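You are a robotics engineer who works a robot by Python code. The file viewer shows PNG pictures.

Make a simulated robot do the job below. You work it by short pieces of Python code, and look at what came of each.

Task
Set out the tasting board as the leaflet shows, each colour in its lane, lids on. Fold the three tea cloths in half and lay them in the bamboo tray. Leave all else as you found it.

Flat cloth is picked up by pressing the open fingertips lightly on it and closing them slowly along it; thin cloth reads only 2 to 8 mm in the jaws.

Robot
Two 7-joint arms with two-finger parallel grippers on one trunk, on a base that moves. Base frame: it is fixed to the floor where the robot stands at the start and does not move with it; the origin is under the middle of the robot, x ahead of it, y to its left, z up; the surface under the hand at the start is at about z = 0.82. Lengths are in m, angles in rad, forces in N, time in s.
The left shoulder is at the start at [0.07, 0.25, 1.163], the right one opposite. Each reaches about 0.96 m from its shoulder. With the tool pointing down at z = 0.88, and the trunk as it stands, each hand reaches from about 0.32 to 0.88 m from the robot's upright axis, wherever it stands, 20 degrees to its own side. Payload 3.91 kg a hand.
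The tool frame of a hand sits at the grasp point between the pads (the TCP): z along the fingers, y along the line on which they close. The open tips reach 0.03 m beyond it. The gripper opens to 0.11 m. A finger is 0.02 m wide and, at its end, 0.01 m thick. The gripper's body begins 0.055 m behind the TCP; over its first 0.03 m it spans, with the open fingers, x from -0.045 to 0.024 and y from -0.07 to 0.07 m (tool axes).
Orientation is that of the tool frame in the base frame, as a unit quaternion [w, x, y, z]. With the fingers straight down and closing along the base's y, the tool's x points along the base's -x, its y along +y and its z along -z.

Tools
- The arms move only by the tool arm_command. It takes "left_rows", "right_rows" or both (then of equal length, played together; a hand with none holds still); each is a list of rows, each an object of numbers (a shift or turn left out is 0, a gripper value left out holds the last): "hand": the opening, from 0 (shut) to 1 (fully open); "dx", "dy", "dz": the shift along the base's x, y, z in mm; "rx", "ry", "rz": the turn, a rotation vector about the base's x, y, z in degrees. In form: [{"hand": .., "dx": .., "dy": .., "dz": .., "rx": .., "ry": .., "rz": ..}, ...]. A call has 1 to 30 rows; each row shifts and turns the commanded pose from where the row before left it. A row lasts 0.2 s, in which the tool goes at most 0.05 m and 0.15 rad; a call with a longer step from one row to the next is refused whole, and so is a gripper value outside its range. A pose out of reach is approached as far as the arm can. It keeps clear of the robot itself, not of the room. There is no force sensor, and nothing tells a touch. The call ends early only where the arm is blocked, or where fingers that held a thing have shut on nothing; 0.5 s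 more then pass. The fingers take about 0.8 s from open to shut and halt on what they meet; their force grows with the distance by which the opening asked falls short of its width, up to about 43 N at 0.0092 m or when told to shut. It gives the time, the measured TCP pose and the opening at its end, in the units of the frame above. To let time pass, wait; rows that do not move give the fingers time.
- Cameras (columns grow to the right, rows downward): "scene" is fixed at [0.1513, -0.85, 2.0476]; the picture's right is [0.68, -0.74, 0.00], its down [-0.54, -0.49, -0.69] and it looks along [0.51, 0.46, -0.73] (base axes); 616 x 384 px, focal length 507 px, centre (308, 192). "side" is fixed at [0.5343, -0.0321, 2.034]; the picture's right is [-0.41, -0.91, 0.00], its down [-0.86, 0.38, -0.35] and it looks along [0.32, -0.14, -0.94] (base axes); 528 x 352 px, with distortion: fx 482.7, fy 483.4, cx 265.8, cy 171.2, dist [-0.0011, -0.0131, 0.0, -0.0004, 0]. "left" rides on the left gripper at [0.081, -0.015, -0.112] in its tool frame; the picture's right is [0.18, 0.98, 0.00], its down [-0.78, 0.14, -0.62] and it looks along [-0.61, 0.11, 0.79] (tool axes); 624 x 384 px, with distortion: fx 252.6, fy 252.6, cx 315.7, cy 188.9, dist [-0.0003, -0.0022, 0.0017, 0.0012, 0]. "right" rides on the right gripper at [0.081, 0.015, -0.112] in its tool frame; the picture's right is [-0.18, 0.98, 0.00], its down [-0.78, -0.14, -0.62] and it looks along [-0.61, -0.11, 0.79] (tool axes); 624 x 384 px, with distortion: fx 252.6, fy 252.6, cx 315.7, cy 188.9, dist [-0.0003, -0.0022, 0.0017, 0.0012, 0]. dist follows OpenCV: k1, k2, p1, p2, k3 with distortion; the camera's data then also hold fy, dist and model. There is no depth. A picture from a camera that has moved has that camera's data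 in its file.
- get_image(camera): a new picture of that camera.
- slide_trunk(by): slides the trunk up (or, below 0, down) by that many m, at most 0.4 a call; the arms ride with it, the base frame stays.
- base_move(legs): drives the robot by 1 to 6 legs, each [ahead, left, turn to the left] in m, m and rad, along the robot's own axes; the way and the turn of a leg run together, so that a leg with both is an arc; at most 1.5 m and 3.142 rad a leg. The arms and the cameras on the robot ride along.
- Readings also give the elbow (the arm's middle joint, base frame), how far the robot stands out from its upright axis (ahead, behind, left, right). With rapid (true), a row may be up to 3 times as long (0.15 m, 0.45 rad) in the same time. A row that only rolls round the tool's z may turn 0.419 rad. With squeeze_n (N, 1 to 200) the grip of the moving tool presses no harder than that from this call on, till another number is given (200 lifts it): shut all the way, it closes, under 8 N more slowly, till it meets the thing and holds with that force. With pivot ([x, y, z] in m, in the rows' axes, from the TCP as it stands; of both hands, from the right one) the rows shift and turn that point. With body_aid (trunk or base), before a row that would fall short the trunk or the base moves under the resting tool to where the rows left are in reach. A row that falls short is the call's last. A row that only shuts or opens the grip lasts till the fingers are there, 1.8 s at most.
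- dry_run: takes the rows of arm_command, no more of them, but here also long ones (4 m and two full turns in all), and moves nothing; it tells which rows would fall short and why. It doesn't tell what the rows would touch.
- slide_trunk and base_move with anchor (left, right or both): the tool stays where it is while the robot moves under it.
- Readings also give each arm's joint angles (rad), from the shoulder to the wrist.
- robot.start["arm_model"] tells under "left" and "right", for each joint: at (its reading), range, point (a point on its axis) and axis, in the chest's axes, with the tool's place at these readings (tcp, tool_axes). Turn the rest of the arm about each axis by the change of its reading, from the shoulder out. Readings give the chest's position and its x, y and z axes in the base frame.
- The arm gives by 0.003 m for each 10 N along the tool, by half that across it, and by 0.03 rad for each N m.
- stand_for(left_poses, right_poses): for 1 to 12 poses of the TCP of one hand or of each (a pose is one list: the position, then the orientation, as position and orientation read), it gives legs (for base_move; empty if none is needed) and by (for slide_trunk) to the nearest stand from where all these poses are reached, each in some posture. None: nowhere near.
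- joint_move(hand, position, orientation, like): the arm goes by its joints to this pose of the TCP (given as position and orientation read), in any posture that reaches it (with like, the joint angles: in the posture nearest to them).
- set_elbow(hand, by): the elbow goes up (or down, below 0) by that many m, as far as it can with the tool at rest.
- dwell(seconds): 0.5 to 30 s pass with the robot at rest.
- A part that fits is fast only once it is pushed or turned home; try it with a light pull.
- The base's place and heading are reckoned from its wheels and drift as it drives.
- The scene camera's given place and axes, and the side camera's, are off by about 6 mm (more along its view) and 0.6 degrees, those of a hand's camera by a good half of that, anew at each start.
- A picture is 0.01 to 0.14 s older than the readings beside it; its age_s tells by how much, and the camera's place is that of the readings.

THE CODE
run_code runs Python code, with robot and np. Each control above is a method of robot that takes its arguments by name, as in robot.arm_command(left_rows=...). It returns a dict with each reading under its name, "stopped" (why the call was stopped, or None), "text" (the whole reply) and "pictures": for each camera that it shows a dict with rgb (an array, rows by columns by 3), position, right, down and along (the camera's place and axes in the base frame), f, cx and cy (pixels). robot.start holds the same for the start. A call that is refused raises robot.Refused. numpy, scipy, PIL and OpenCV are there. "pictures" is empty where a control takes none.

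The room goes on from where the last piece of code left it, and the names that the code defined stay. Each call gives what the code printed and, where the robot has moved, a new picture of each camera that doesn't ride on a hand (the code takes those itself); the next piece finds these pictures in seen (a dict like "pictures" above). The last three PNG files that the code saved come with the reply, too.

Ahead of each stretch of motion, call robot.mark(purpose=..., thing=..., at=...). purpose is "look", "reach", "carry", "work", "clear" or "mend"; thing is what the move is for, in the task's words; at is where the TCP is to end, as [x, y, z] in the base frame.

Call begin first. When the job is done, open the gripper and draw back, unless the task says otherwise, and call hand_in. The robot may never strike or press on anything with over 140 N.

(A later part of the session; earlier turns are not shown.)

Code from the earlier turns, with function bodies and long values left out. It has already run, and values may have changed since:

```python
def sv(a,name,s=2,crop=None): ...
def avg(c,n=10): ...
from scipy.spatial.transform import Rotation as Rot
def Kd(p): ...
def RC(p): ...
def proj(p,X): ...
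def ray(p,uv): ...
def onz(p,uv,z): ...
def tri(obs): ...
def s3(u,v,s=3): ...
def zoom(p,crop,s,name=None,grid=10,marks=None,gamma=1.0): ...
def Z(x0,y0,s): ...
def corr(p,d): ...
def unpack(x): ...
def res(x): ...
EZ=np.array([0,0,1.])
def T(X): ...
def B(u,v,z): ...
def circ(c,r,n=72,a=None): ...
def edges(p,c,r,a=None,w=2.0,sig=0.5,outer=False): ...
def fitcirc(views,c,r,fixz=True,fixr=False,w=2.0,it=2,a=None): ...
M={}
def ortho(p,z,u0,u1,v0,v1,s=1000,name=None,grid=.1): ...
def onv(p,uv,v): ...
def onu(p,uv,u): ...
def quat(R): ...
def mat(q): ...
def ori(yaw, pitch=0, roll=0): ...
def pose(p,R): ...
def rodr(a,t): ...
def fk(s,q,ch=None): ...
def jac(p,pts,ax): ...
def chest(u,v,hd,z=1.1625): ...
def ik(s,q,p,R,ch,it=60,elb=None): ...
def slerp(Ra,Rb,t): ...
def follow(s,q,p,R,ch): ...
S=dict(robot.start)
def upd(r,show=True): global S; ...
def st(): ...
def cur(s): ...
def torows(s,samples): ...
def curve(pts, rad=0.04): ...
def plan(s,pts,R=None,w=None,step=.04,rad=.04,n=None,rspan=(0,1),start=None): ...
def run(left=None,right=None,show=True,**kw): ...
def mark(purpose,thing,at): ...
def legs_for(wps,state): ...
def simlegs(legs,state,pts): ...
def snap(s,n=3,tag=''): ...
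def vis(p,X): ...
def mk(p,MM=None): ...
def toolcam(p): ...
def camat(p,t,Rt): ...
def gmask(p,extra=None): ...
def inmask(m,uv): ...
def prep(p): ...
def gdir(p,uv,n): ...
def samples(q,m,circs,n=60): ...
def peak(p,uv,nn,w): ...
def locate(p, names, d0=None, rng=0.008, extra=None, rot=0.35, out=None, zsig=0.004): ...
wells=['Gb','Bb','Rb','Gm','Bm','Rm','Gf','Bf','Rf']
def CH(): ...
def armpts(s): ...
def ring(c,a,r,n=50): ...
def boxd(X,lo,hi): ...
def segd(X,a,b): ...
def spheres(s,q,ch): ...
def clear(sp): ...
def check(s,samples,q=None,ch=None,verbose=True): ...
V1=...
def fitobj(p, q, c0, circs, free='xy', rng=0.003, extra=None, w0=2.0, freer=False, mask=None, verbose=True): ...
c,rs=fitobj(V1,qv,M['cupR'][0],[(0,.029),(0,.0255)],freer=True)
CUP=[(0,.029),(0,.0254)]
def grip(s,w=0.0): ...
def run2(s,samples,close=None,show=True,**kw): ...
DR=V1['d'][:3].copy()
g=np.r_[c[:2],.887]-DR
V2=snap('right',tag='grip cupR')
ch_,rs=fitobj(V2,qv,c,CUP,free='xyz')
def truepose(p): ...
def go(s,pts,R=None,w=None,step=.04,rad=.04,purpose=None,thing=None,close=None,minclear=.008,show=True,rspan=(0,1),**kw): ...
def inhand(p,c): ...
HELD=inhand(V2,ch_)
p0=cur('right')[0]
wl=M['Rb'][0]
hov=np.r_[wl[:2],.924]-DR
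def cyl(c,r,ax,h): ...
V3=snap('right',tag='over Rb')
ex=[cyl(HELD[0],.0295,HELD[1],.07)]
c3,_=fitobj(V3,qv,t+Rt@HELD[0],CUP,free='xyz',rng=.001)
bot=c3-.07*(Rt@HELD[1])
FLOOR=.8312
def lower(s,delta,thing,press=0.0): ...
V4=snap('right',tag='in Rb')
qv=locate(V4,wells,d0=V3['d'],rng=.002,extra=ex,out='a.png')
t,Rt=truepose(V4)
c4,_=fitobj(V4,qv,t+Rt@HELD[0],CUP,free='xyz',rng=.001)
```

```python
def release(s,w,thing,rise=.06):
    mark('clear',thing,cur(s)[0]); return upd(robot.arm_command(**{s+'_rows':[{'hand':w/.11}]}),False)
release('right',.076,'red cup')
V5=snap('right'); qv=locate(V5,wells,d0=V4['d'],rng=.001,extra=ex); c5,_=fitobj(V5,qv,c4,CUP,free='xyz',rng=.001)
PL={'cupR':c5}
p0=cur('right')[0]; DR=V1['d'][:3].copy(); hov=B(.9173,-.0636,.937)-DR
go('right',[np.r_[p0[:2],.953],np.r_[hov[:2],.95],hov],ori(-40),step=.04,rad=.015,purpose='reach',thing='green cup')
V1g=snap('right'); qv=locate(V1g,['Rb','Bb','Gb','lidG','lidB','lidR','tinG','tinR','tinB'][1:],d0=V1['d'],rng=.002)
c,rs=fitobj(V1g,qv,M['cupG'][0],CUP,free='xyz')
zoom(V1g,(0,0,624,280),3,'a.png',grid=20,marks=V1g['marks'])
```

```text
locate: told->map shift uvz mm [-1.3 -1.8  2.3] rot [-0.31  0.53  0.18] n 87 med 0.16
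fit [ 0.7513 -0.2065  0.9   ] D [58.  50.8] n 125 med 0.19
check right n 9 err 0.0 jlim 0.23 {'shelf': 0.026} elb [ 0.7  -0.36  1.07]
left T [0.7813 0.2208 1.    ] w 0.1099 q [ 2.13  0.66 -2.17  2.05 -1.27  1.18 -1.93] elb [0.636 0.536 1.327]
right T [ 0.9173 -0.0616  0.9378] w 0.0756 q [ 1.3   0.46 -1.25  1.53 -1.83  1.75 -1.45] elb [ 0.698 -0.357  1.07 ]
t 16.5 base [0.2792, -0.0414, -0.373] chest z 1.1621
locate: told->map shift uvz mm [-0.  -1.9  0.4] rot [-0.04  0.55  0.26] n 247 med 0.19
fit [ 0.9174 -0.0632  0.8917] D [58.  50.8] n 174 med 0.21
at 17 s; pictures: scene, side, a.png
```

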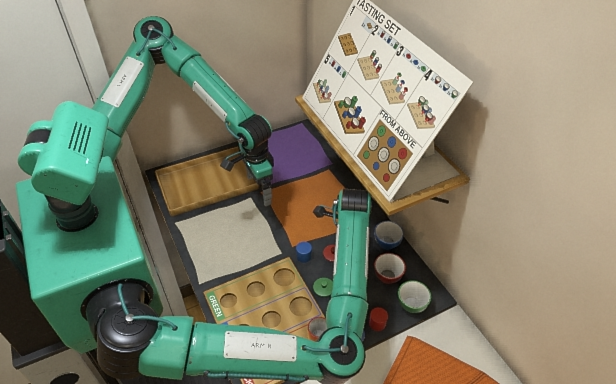

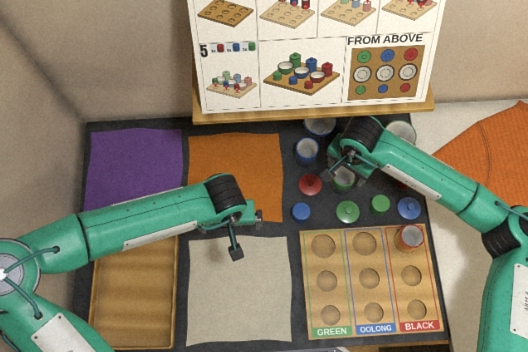

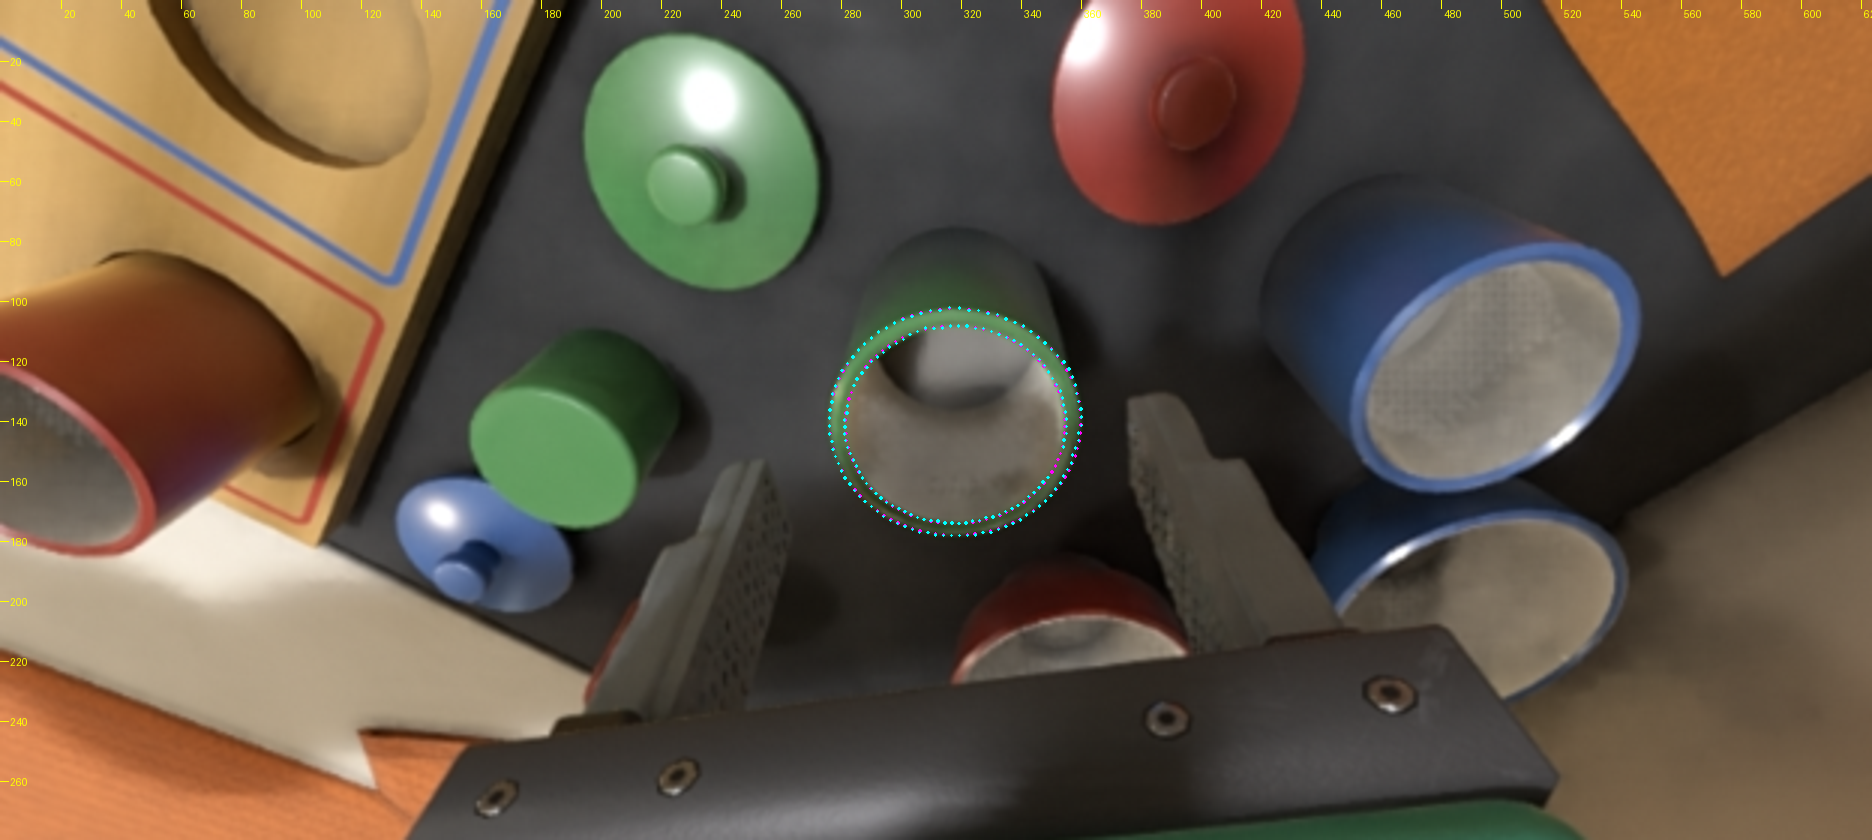

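```python
FLOOR=.8300
LAND=set(wells+['lidR','lidG','lidB','tinR','tinG','tinB'])-{'Rb'}
def loc(p,d0,extra=None,rng=.002,out=None,add=()): return locate(p,sorted(LAND)+list(add),d0=d0,rng=rng,extra=extra,out=out)
def pick(pv,c,zg,w,model,thing,R,sq=20,step=.02):
    g=np.r_[c[:2],zg]-pv['d'][:3]; mark('reach',thing,g)
    run2('right',plan('right',[g],R,w=w,step=step),close=0,squeeze_n=sq,show=False)
    p=snap('right',tag='grip '+thing); q=loc(p,pv['d']); cc,_=fitobj(p,q,c,model,free='xyz',rng=.002); h=inhand(p,cc)
    print('w',S['right_width'],'in hand',(h[0]*1000).round(1)); return p,h
def over(pg,H,model,height,rmax,target,d0,out='a.png',add=()):
    p=snap('right'); ex=[cyl(H[0],rmax,H[1],height)]; q=loc(p,d0,extra=ex,rng=.003,add=add)
    t,Rt=truepose(p); cc,_=fitobj(p,q,t+Rt@H[0],model,free='xyz',rng=.0015); bot=cc-height*(Rt@H[1])
    print('in hand',(inhand(p,cc)[0]*1000).round(1),'bottom - target mm',(T(bot-target)*1000).round(1))
    if out: zoom(p,(0,0,624,280),3,out,grid=20,marks=p['marks']+[proj(q,vis(q,circ(*M[n]))) for n in wells if len(vis(q,circ(*M[n])))])
    return p,bot,cc
pg,HELD=pick(V1g,c,.887,.072,CUP,'green cup',ori(-40))
assert abs(S['right_width']-.058)<.002
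p0=cur('right')[0]; wl=M['Gb'][0]; DB=V3['d'][:3]; hov=np.r_[wl[:2],.924]-DB
go('right',[p0+[0,0,.055],np.r_[hov[:2],p0[2]+.055],hov],ori(-40),step=.035,rad=.022,purpose='carry',thing='green cup')
po,bot,cc=over(pg,HELD,CUP,.07,.0295,wl,V3['d'])
```

```text
locate: told->map shift uvz mm [-1.  -1.8  0.6] rot [-0.15  0.39  0.37] n 217 med 0.21
fit [ 0.9173 -0.064   0.8911] D [58.  50.8] n 81 med 0.32
w 0.0578 in hand [-1.4 -0.3 -4.9]
check right n 9 err 0.0 jlim 0.19 {'shelf': 0.037} elb [ 0.69 -0.35  1.04]
left T [0.7816 0.221  0.9998] w 0.1099 q [ 2.13  0.66 -2.17  2.05 -1.27  1.18 -1.93] elb [0.636 0.536 1.327]
right T [0.7529 0.0022 0.9221] w 0.0578 q [ 1.31  0.48 -1.42  2.   -1.77  1.69 -0.96] elb [ 0.696 -0.362  1.073]
t 21.6 base [0.2792, -0.0414, -0.373] chest z 1.1625
locate: told->map shift uvz mm [-0.9 -2.2  1.4] rot [-0.24  0.44  0.29] n 379 med 0.36
fit [ 0.7529 -0.001   0.9286] D [58.  50.8] n 72 med 0.22
in hand [-1.3 -0.2 -5.1] bottom - target mm [ 1.  -3.  17.7]
at 22 s; pictures: scene, side, a.png
```

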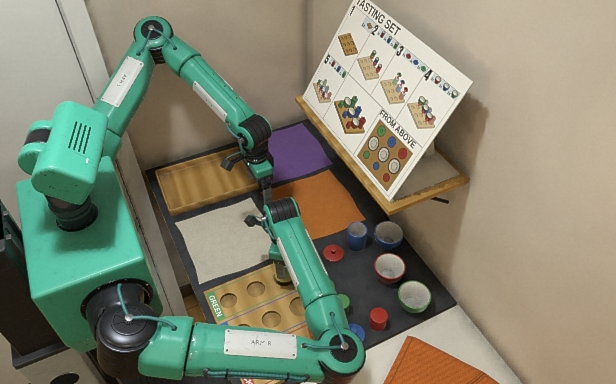

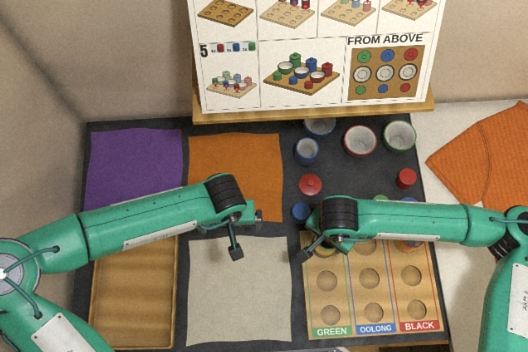

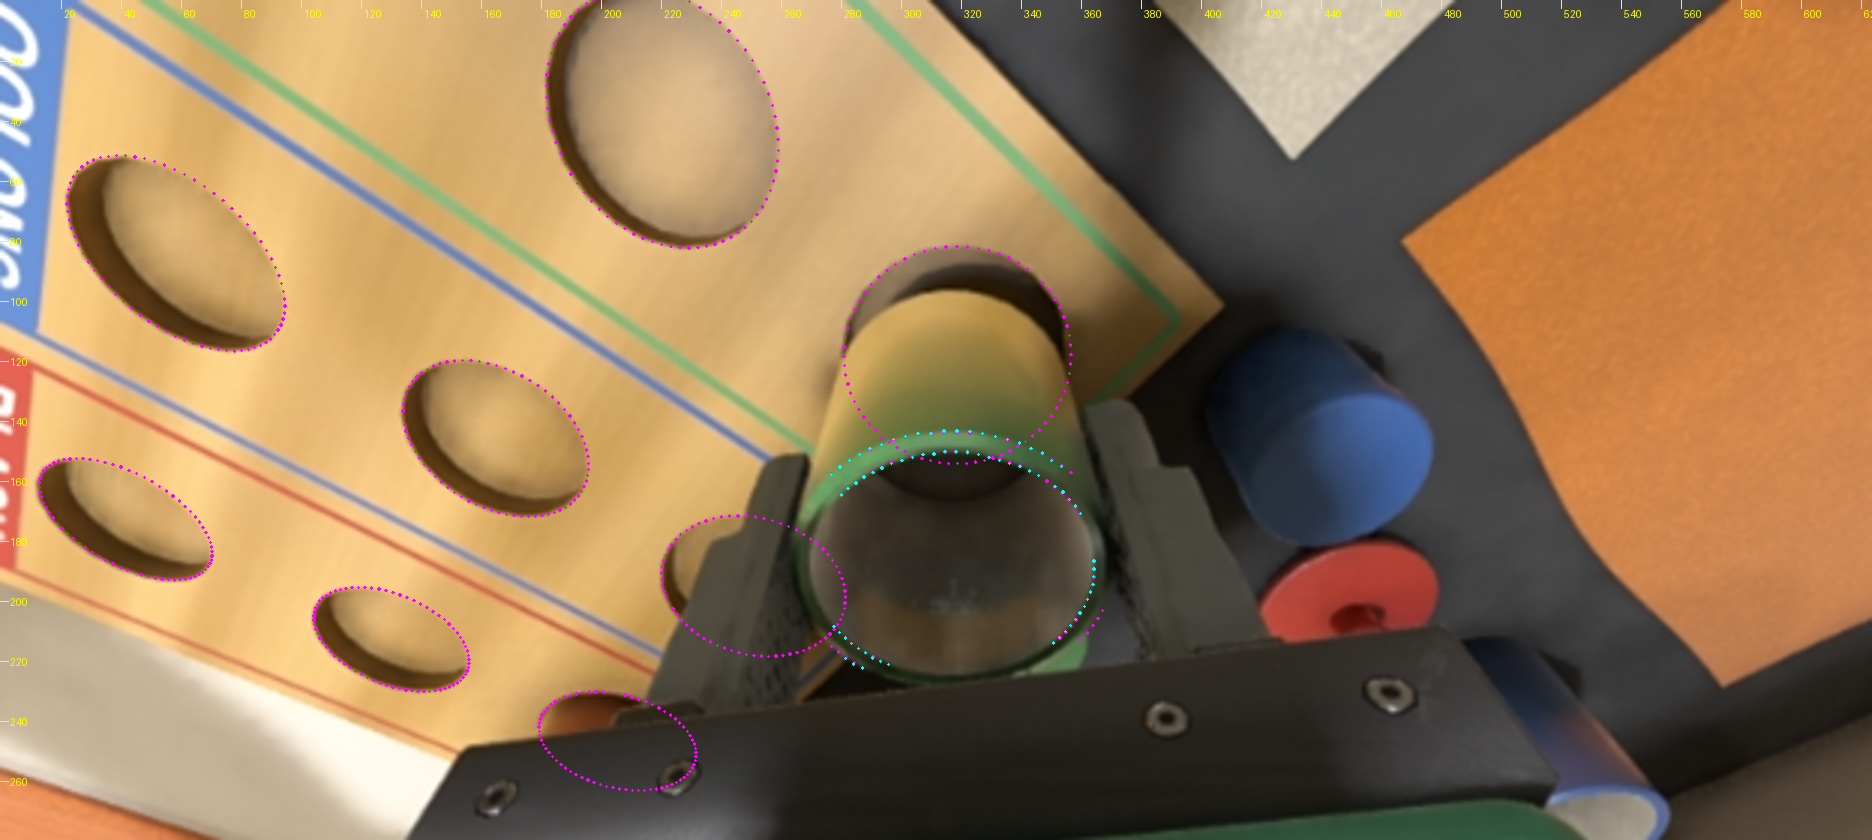

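```python
def seat(po,H,model,height,rmax,target,thing,zfloor,add=()):
    p=snap('right'); ex=[cyl(H[0],rmax,H[1],height)]; q=loc(p,po['d'],extra=ex,rng=.001,add=add)
    t,Rt=truepose(p); cc,_=fitobj(p,q,t+Rt@H[0],model,free='xyz',rng=.0015); e=T(cc-np.r_[target[:2],zfloor+height])*1000
    dh=(inhand(p,cc)[0]-H[0])*1000
    print('seat error mm',e.round(1),'slip',dh.round(1)); return p,cc,(np.abs(e[:2]).max()<2.2 and e[2]<2.2 and np.abs(dh).max()<1.5)
lower('right',np.r_[wl[:2],FLOOR]-bot,'green cup')
ps,cc,ok=seat(po,HELD,CUP,.07,.0295,wl,'green cup',FLOOR)
assert ok
release('right',.076,'green cup'); LAND.discard('Gb'); PL['cupG']=cc
p0=cur('right')[0]; hov=B(.9985,.0228,.935)-V1g['d'][:3]
go('right',[np.r_[p0[:2],.95],np.r_[hov[:2],.945],hov],ori(-40),step=.04,rad=.015,purpose='reach',thing='blue cup')
pv=snap('right'); qv=loc(pv,V1g['d'],add=[(B(1.0819,-.0191,.8767),.043),(B(1.0184,-.1199,.8767),.043)])
c,rs=fitobj(pv,qv,M['cupB'][0],CUP,free='xyz')
zoom(pv,(0,0,624,280),3,'a.png',grid=20,marks=pv['marks'])
```

```text
short of aim mm [ 0.   0.1 -0. ] w 0.0578 None
locate: told->map shift uvz mm [-1.4 -2.6  1.2] rot [-0.27  0.42  0.34] n 288 med 0.35
fit [0.7513 0.0017 0.8998] D [58.  50.8] n 77 med 0.18
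seat error mm [-0.5 -0.  -0.2] slip [ 0.1  0.1 -0.2]
check right n 10 err 0.0 jlim 0.28 {'shelf': 0.028} elb [ 0.74 -0.24  1.11]
left T [0.7812 0.2212 0.9999] w 0.1099 q [ 2.13  0.66 -2.17  2.05 -1.27  1.18 -1.93] elb [0.636 0.536 1.327]
right T [0.9991 0.0245 0.9346] w 0.0756 q [ 1.44  0.17 -1.41  1.06 -1.76  1.62 -1.58] elb [ 0.739 -0.243  1.112]
t 26.0 base [0.2792, -0.0414, -0.373] chest z 1.1625
locate: told->map shift uvz mm [-0.2 -1.7 -0. ] rot [-0.34  0.26  0.39] n 281 med 0.26
fit [0.9981 0.0235 0.8917] D [58.  50.8] n 164 med 0.19
at 26 s; pictures: scene, side, a.png
```

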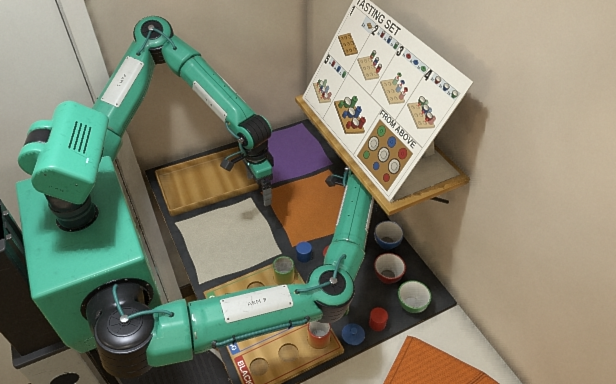

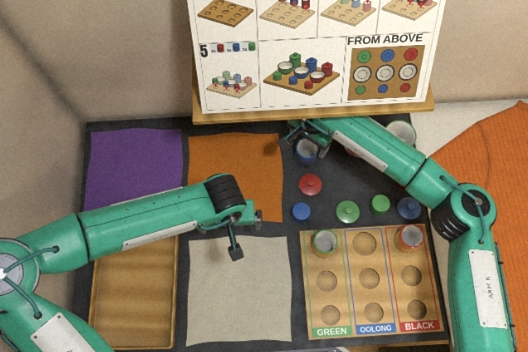

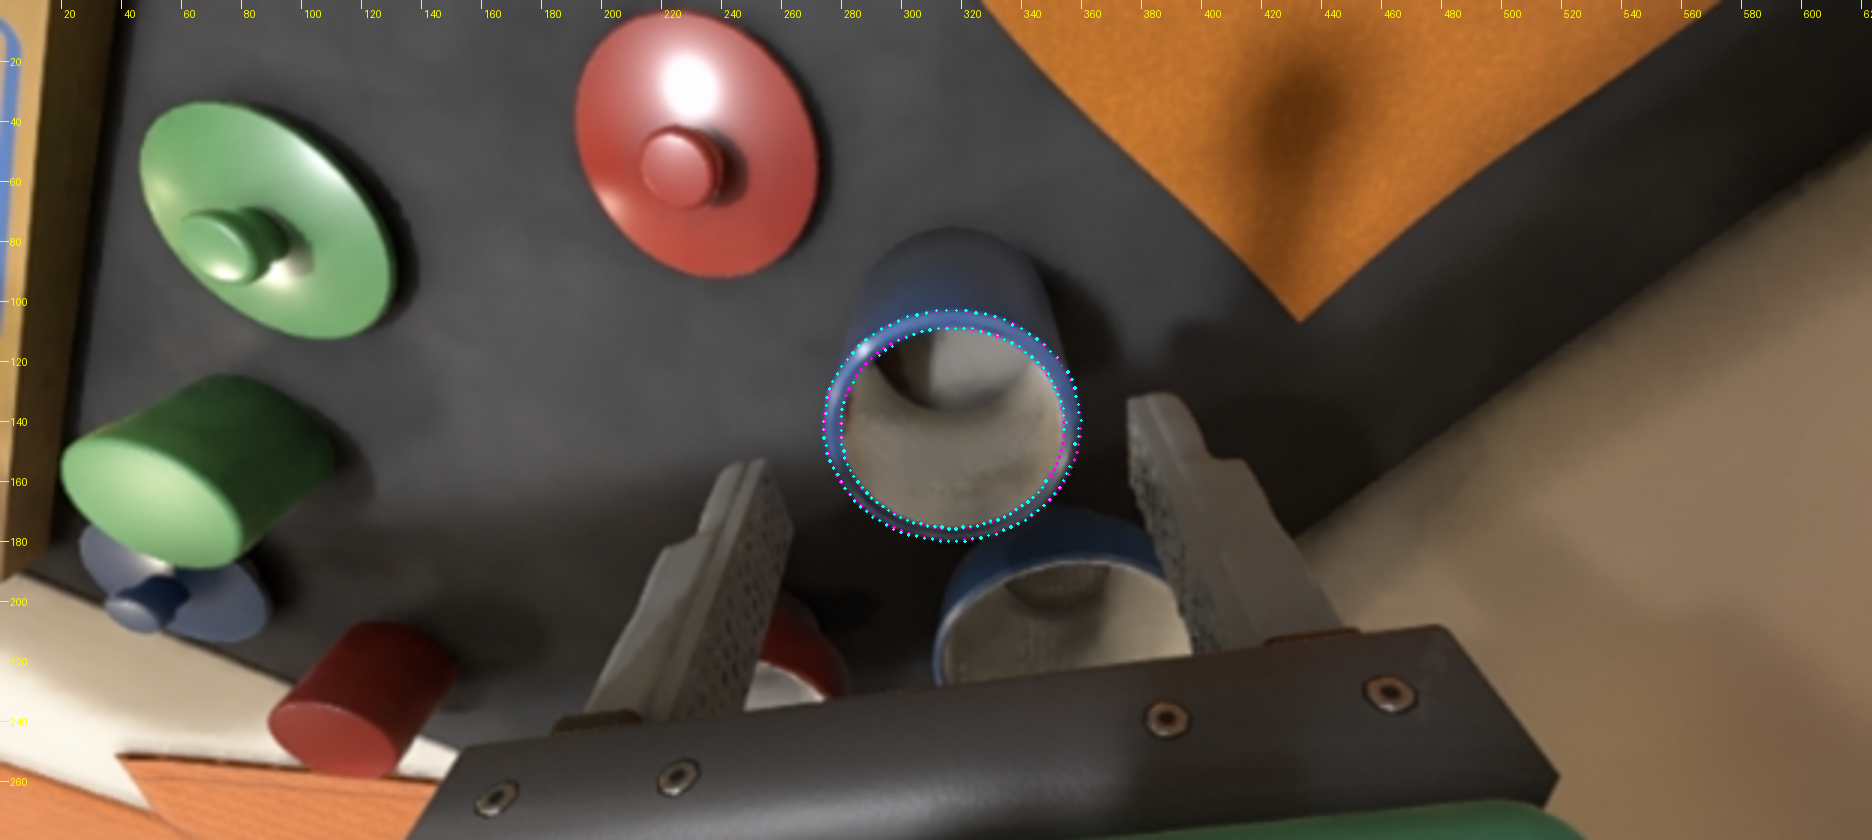

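```python
pvB=pv
pg,HELD=pick(pv,c,.887,.072,CUP,'blue cup',ori(-40))
assert abs(S['right_width']-.058)<.002
def aim(pg,H,target,zb,height,d):
    # told TCP that brings the held thing's bottom centre over the target
    t,Rt=truepose(pg); off=Rt@H[0]-height*EZ
    return np.r_[target[:2],zb]-off-d[:3]
p0=cur('right')[0]; wl=M['Bb'][0]; hov=aim(pg,HELD,wl,.858,.07,(V3['d']+po['d'])/2)
go('right',[p0+[0,0,.052],np.r_[hov[:2],p0[2]+.052],hov],ori(-40),step=.04,rad=.02,purpose='carry',thing='blue cup')
po,bot,cc=over(pg,HELD,CUP,.07,.0295,wl,V3['d'])
```

```text
locate: told->map shift uvz mm [-0.6 -1.7  1.2] rot [-0.27 -0.05  0.3 ] n 207 med 0.29
fit [0.9982 0.0227 0.892 ] D [58.  50.8] n 83 med 0.27
w 0.0578 in hand [-1.1 -0.4 -4. ]
check right n 10 err 0.0 jlim 0.33 {'shelf': 0.036} elb [ 0.64 -0.45  1.09]
left T [0.7819 0.2208 0.9998] w 0.1099 q [ 2.13  0.66 -2.17  2.05 -1.27  1.18 -1.93] elb [0.636 0.536 1.326]
right T [ 0.7523 -0.0996  0.9222] w 0.0578 q [ 1.29  0.74 -1.39  2.11 -1.75  1.67 -1.12] elb [ 0.639 -0.452  1.082]
t 30.9 base [0.2792, -0.0414, -0.373] chest z 1.1623
locate: told->map shift uvz mm [-1.4 -2.   1.6] rot [-0.35  0.38  0.27] n 319 med 0.31
fit [ 0.7515 -0.1023  0.928 ] D [58.  50.8] n 79 med 0.25
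in hand [-1.  -0.3 -4.2] bottom - target mm [-0.7 -0.4 17.2]
at 31 s; pictures: scene, side, a.png
```

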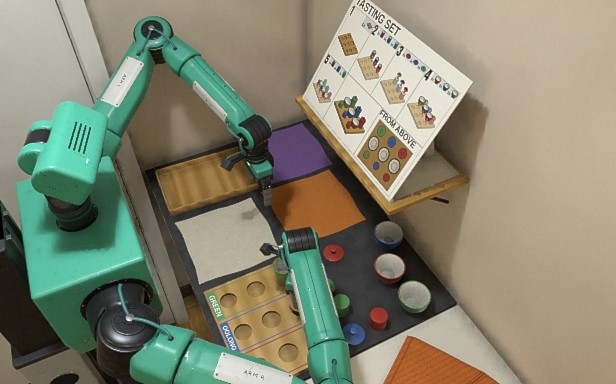

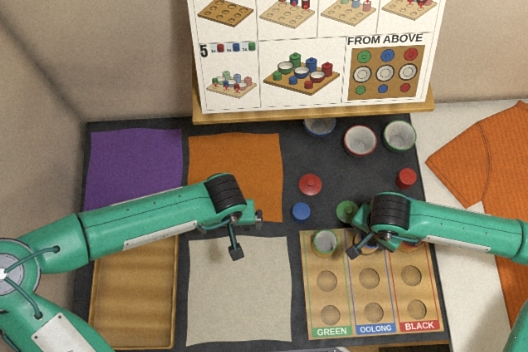

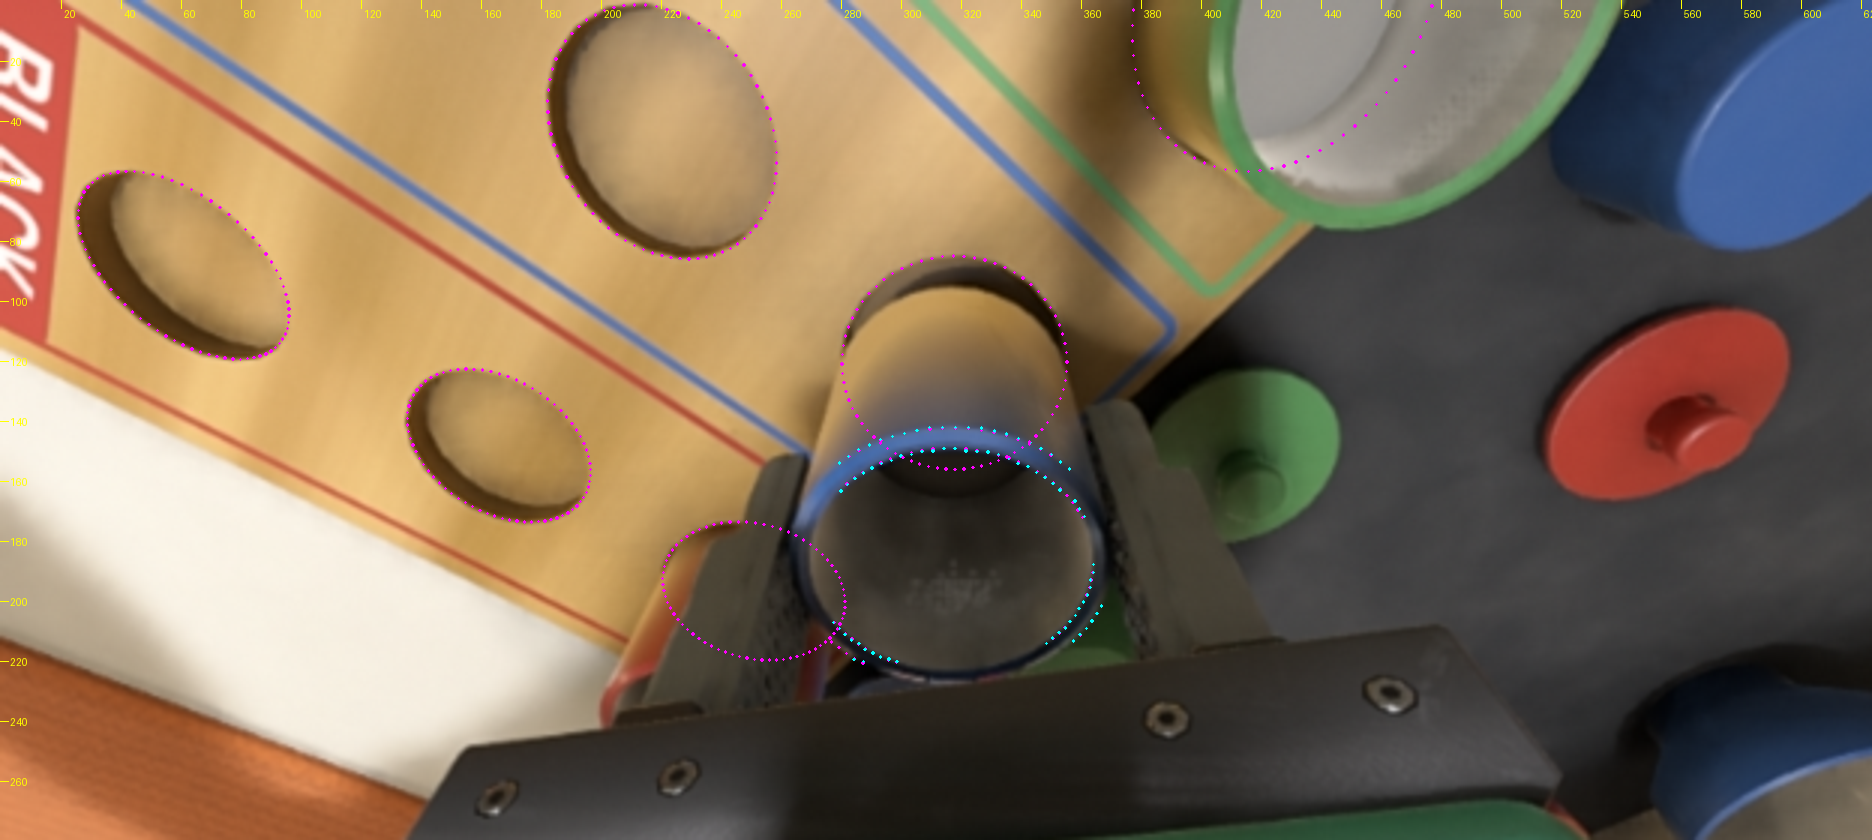

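```python
lower('right',np.r_[wl[:2],FLOOR]-bot,'blue cup')
ps,cc,ok=seat(po,HELD,CUP,.07,.0295,wl,'blue cup',FLOOR)
assert ok
release('right',.074,'blue cup'); LAND.discard('Bb'); PL['cupB']=cc
p0=cur('right')[0]; dd=(V1g['d']+po['d'])/2; hov=np.r_[M['lidG'][0][:2],.897]-dd[:3]
sm=plan('right',[np.r_[p0[:2],.948],np.r_[hov[:2],.948],hov],ori(-40),step=.03,rad=.015)
sm=[(p,R,.074 if i<len(sm)*.4 else .036) for i,(p,R,h) in enumerate(sm)]
check('right',sm); mark('reach','green lid',hov); run2('right',sm)
pv=snap('right'); qv=loc(pv,dd)
LID=[(0,.030)]
c,rs=fitobj(pv,qv,M['lidG'][0],LID,free='xyz')
k,_=fitobj(pv,qv,np.r_[c[:2],.851],[(0,.008)],free='z',freer=True,rng=0,w0=3)
zoom(pv,(0,0,624,280),3,'a.png',grid=20,marks=pv['marks'])
qB=camat(pvB,*truepose(pvB)); cg=M['lidG'][0]
zoom(pvB,(35,25,145,120),10,'b.png',gamma=.8,marks=[proj(qB,circ(np.r_[cg[:2],z],.008)) for z in(.851,.838)]+[proj(qB,circ(*M['lidG']))])
```

```text
short of aim mm [-0.6 -0.6 -0.5] w 0.0578 None
locate: told->map shift uvz mm [-1.6 -2.2  1.9] rot [-0.18  0.4   0.32] n 234 med 0.25
fit [ 0.7515 -0.1028  0.8998] D [58.  50.8] n 81 med 0.24
seat error mm [-0.2 -0.5 -0.2] slip [-0.   0.2 -0.1]
check right n 8 err 0.0 jlim 0.3 {} elb [ 0.67 -0.4   1.07]
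left T [0.7817 0.2207 1.0001] w 0.1099 q [ 2.13  0.66 -2.17  2.05 -1.27  1.18 -1.93] elb [0.636 0.536 1.327]
right T [ 0.8393 -0.0703  0.8959] w 0.0498 q [ 1.29  0.59 -1.4   1.8  -1.8   1.63 -1.27] elb [ 0.673 -0.404  1.071]
t 34.8 base [0.2792, -0.0414, -0.373] chest z 1.1623
locate: told->map shift uvz mm [-1.1 -1.7  0.6] rot [-0.18  0.56  0.36] n 188 med 0.22
fit [ 0.8387 -0.0722  0.8329] D [60.] n 81 med 0.14
fit [ 0.8387 -0.0722  0.8518] D [17.4] n 90 med 0.26
at 35 s; pictures: scene, side, a.png, b.png
```

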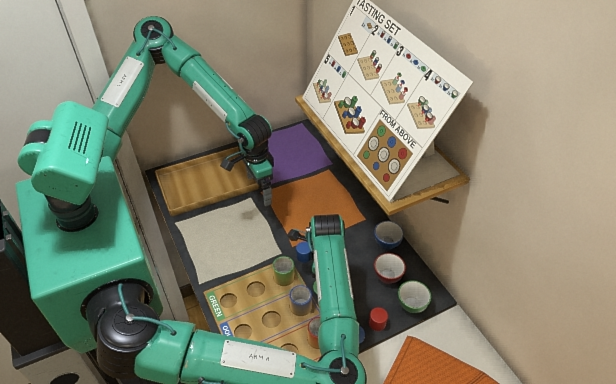

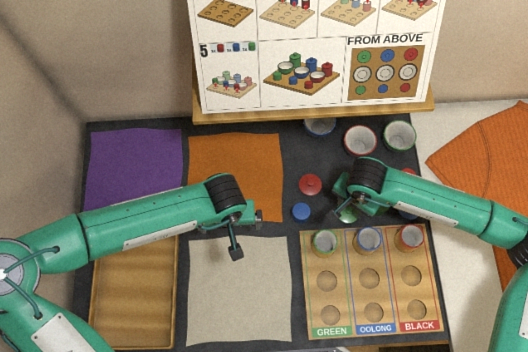

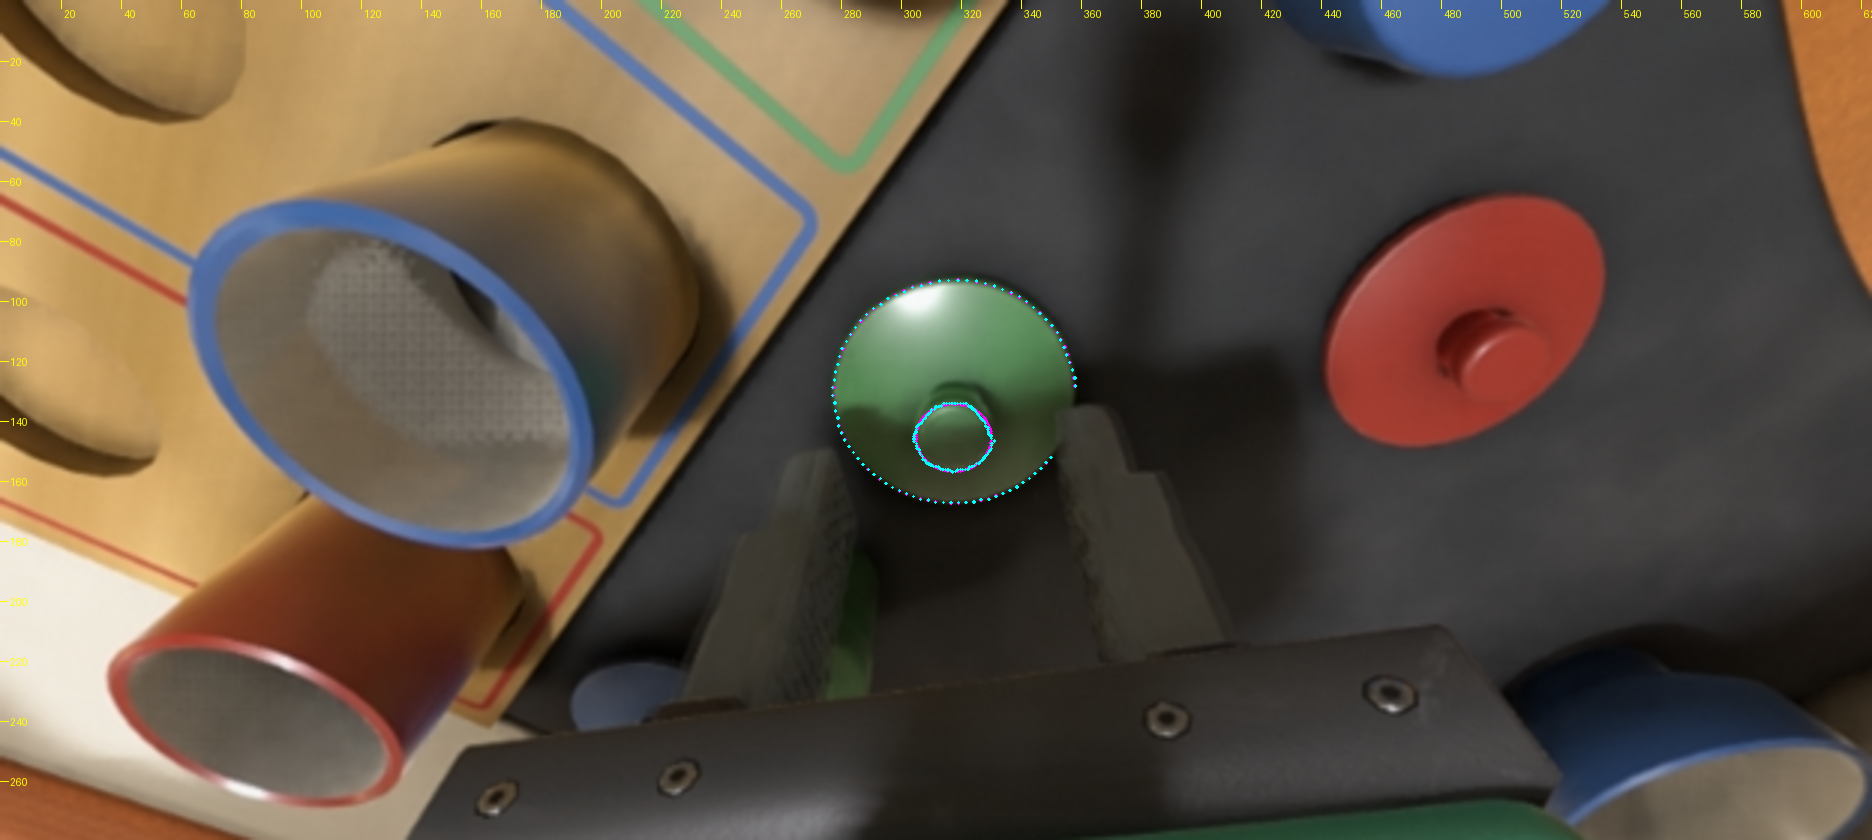

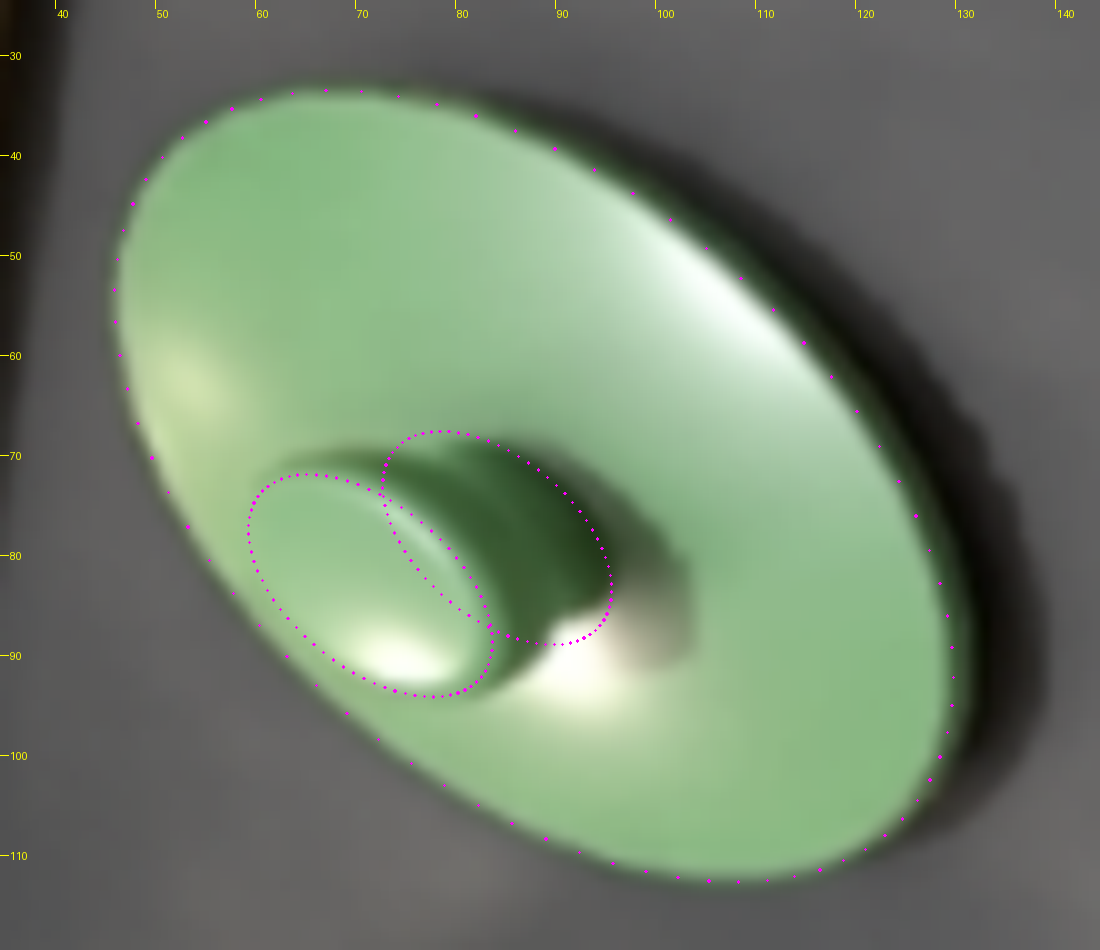

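```python
LAND.discard('lidG')
pvL=pv
pg,HELD=pick(pv,c,.870,.032,LID,'green lid',ori(-40),sq=25,step=.012)
zoom(pg,(220,60,420,240),6,'b.png',marks=pg['marks'],gamma=.7)
assert .012<S['right_width']<.02
p0=cur('right')[0]; tg=PL['cupG']; hov=aim(pg,HELD,tg,.912,.0105,po['d'])
go('right',[np.r_[p0[:2],hov[2]+.004],hov],ori(-40),step=.035,rad=.018,purpose='carry',thing='green lid')
po2=snap('right'); ex=[cyl(HELD[0],.0305,HELD[1],.004)]; qv=loc(po2,po['d'],extra=ex)
t,Rt=truepose(po2); cl,_=fitobj(po2,qv,t+Rt@HELD[0],LID,free='xyz',rng=.0015); print('in hand',inhand(po2,cl)[0]*1000)
cu,_=fitobj(po2,qv,tg,CUP,free='xy',rng=.0015,extra=ex); print('lid - cup',T(cl-cu)*1000)
zoom(po2,(0,0,624,280),3,'a.png',grid=20,marks=po2['marks'])
pl_=snap('left'); zoom(pl_,(0,0,312,240),5,'c.png',grid=20)
```

```text
locate: told->map shift uvz mm [-1.3 -2.1  0.7] rot [-0.37  0.39  0.38] n 106 med 0.2
fit [ 0.8381 -0.073   0.8336] D [60.] n 50 med 0.14
w 0.0165 in hand [-0.6  0.1 36.8]
check right n 7 err 0.0 jlim 0.27 {'shelf': 0.055} elb [ 0.7  -0.36  1.09]
left T [0.7813 0.2212 0.9997] w 0.1099 q [ 2.13  0.66 -2.17  2.05 -1.27  1.18 -1.93] elb [0.636 0.536 1.326]
right T [0.7524 0.0046 0.9576] w 0.0165 q [ 1.35  0.47 -1.37  2.01 -1.71  1.74 -0.94] elb [ 0.701 -0.359  1.088]
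t 38.6 base [0.2792, -0.0414, -0.373] chest z 1.1623
locate: told->map shift uvz mm [-0.5 -2.   1.5] rot [-0.23  0.37  0.26] n 406 med 0.35
fit [0.7525 0.0026 0.9219] D [60.] n 41 med 0.31
in hand [-0.4815  0.5846 37.1441]
fit [0.755  0.002  0.8998] D [58.  50.8] n 13 med 0.28
lid - cup [-2.4763  0.6861 22.1043]
at 39 s; pictures: scene, side, b.png, a.png, c.png
```

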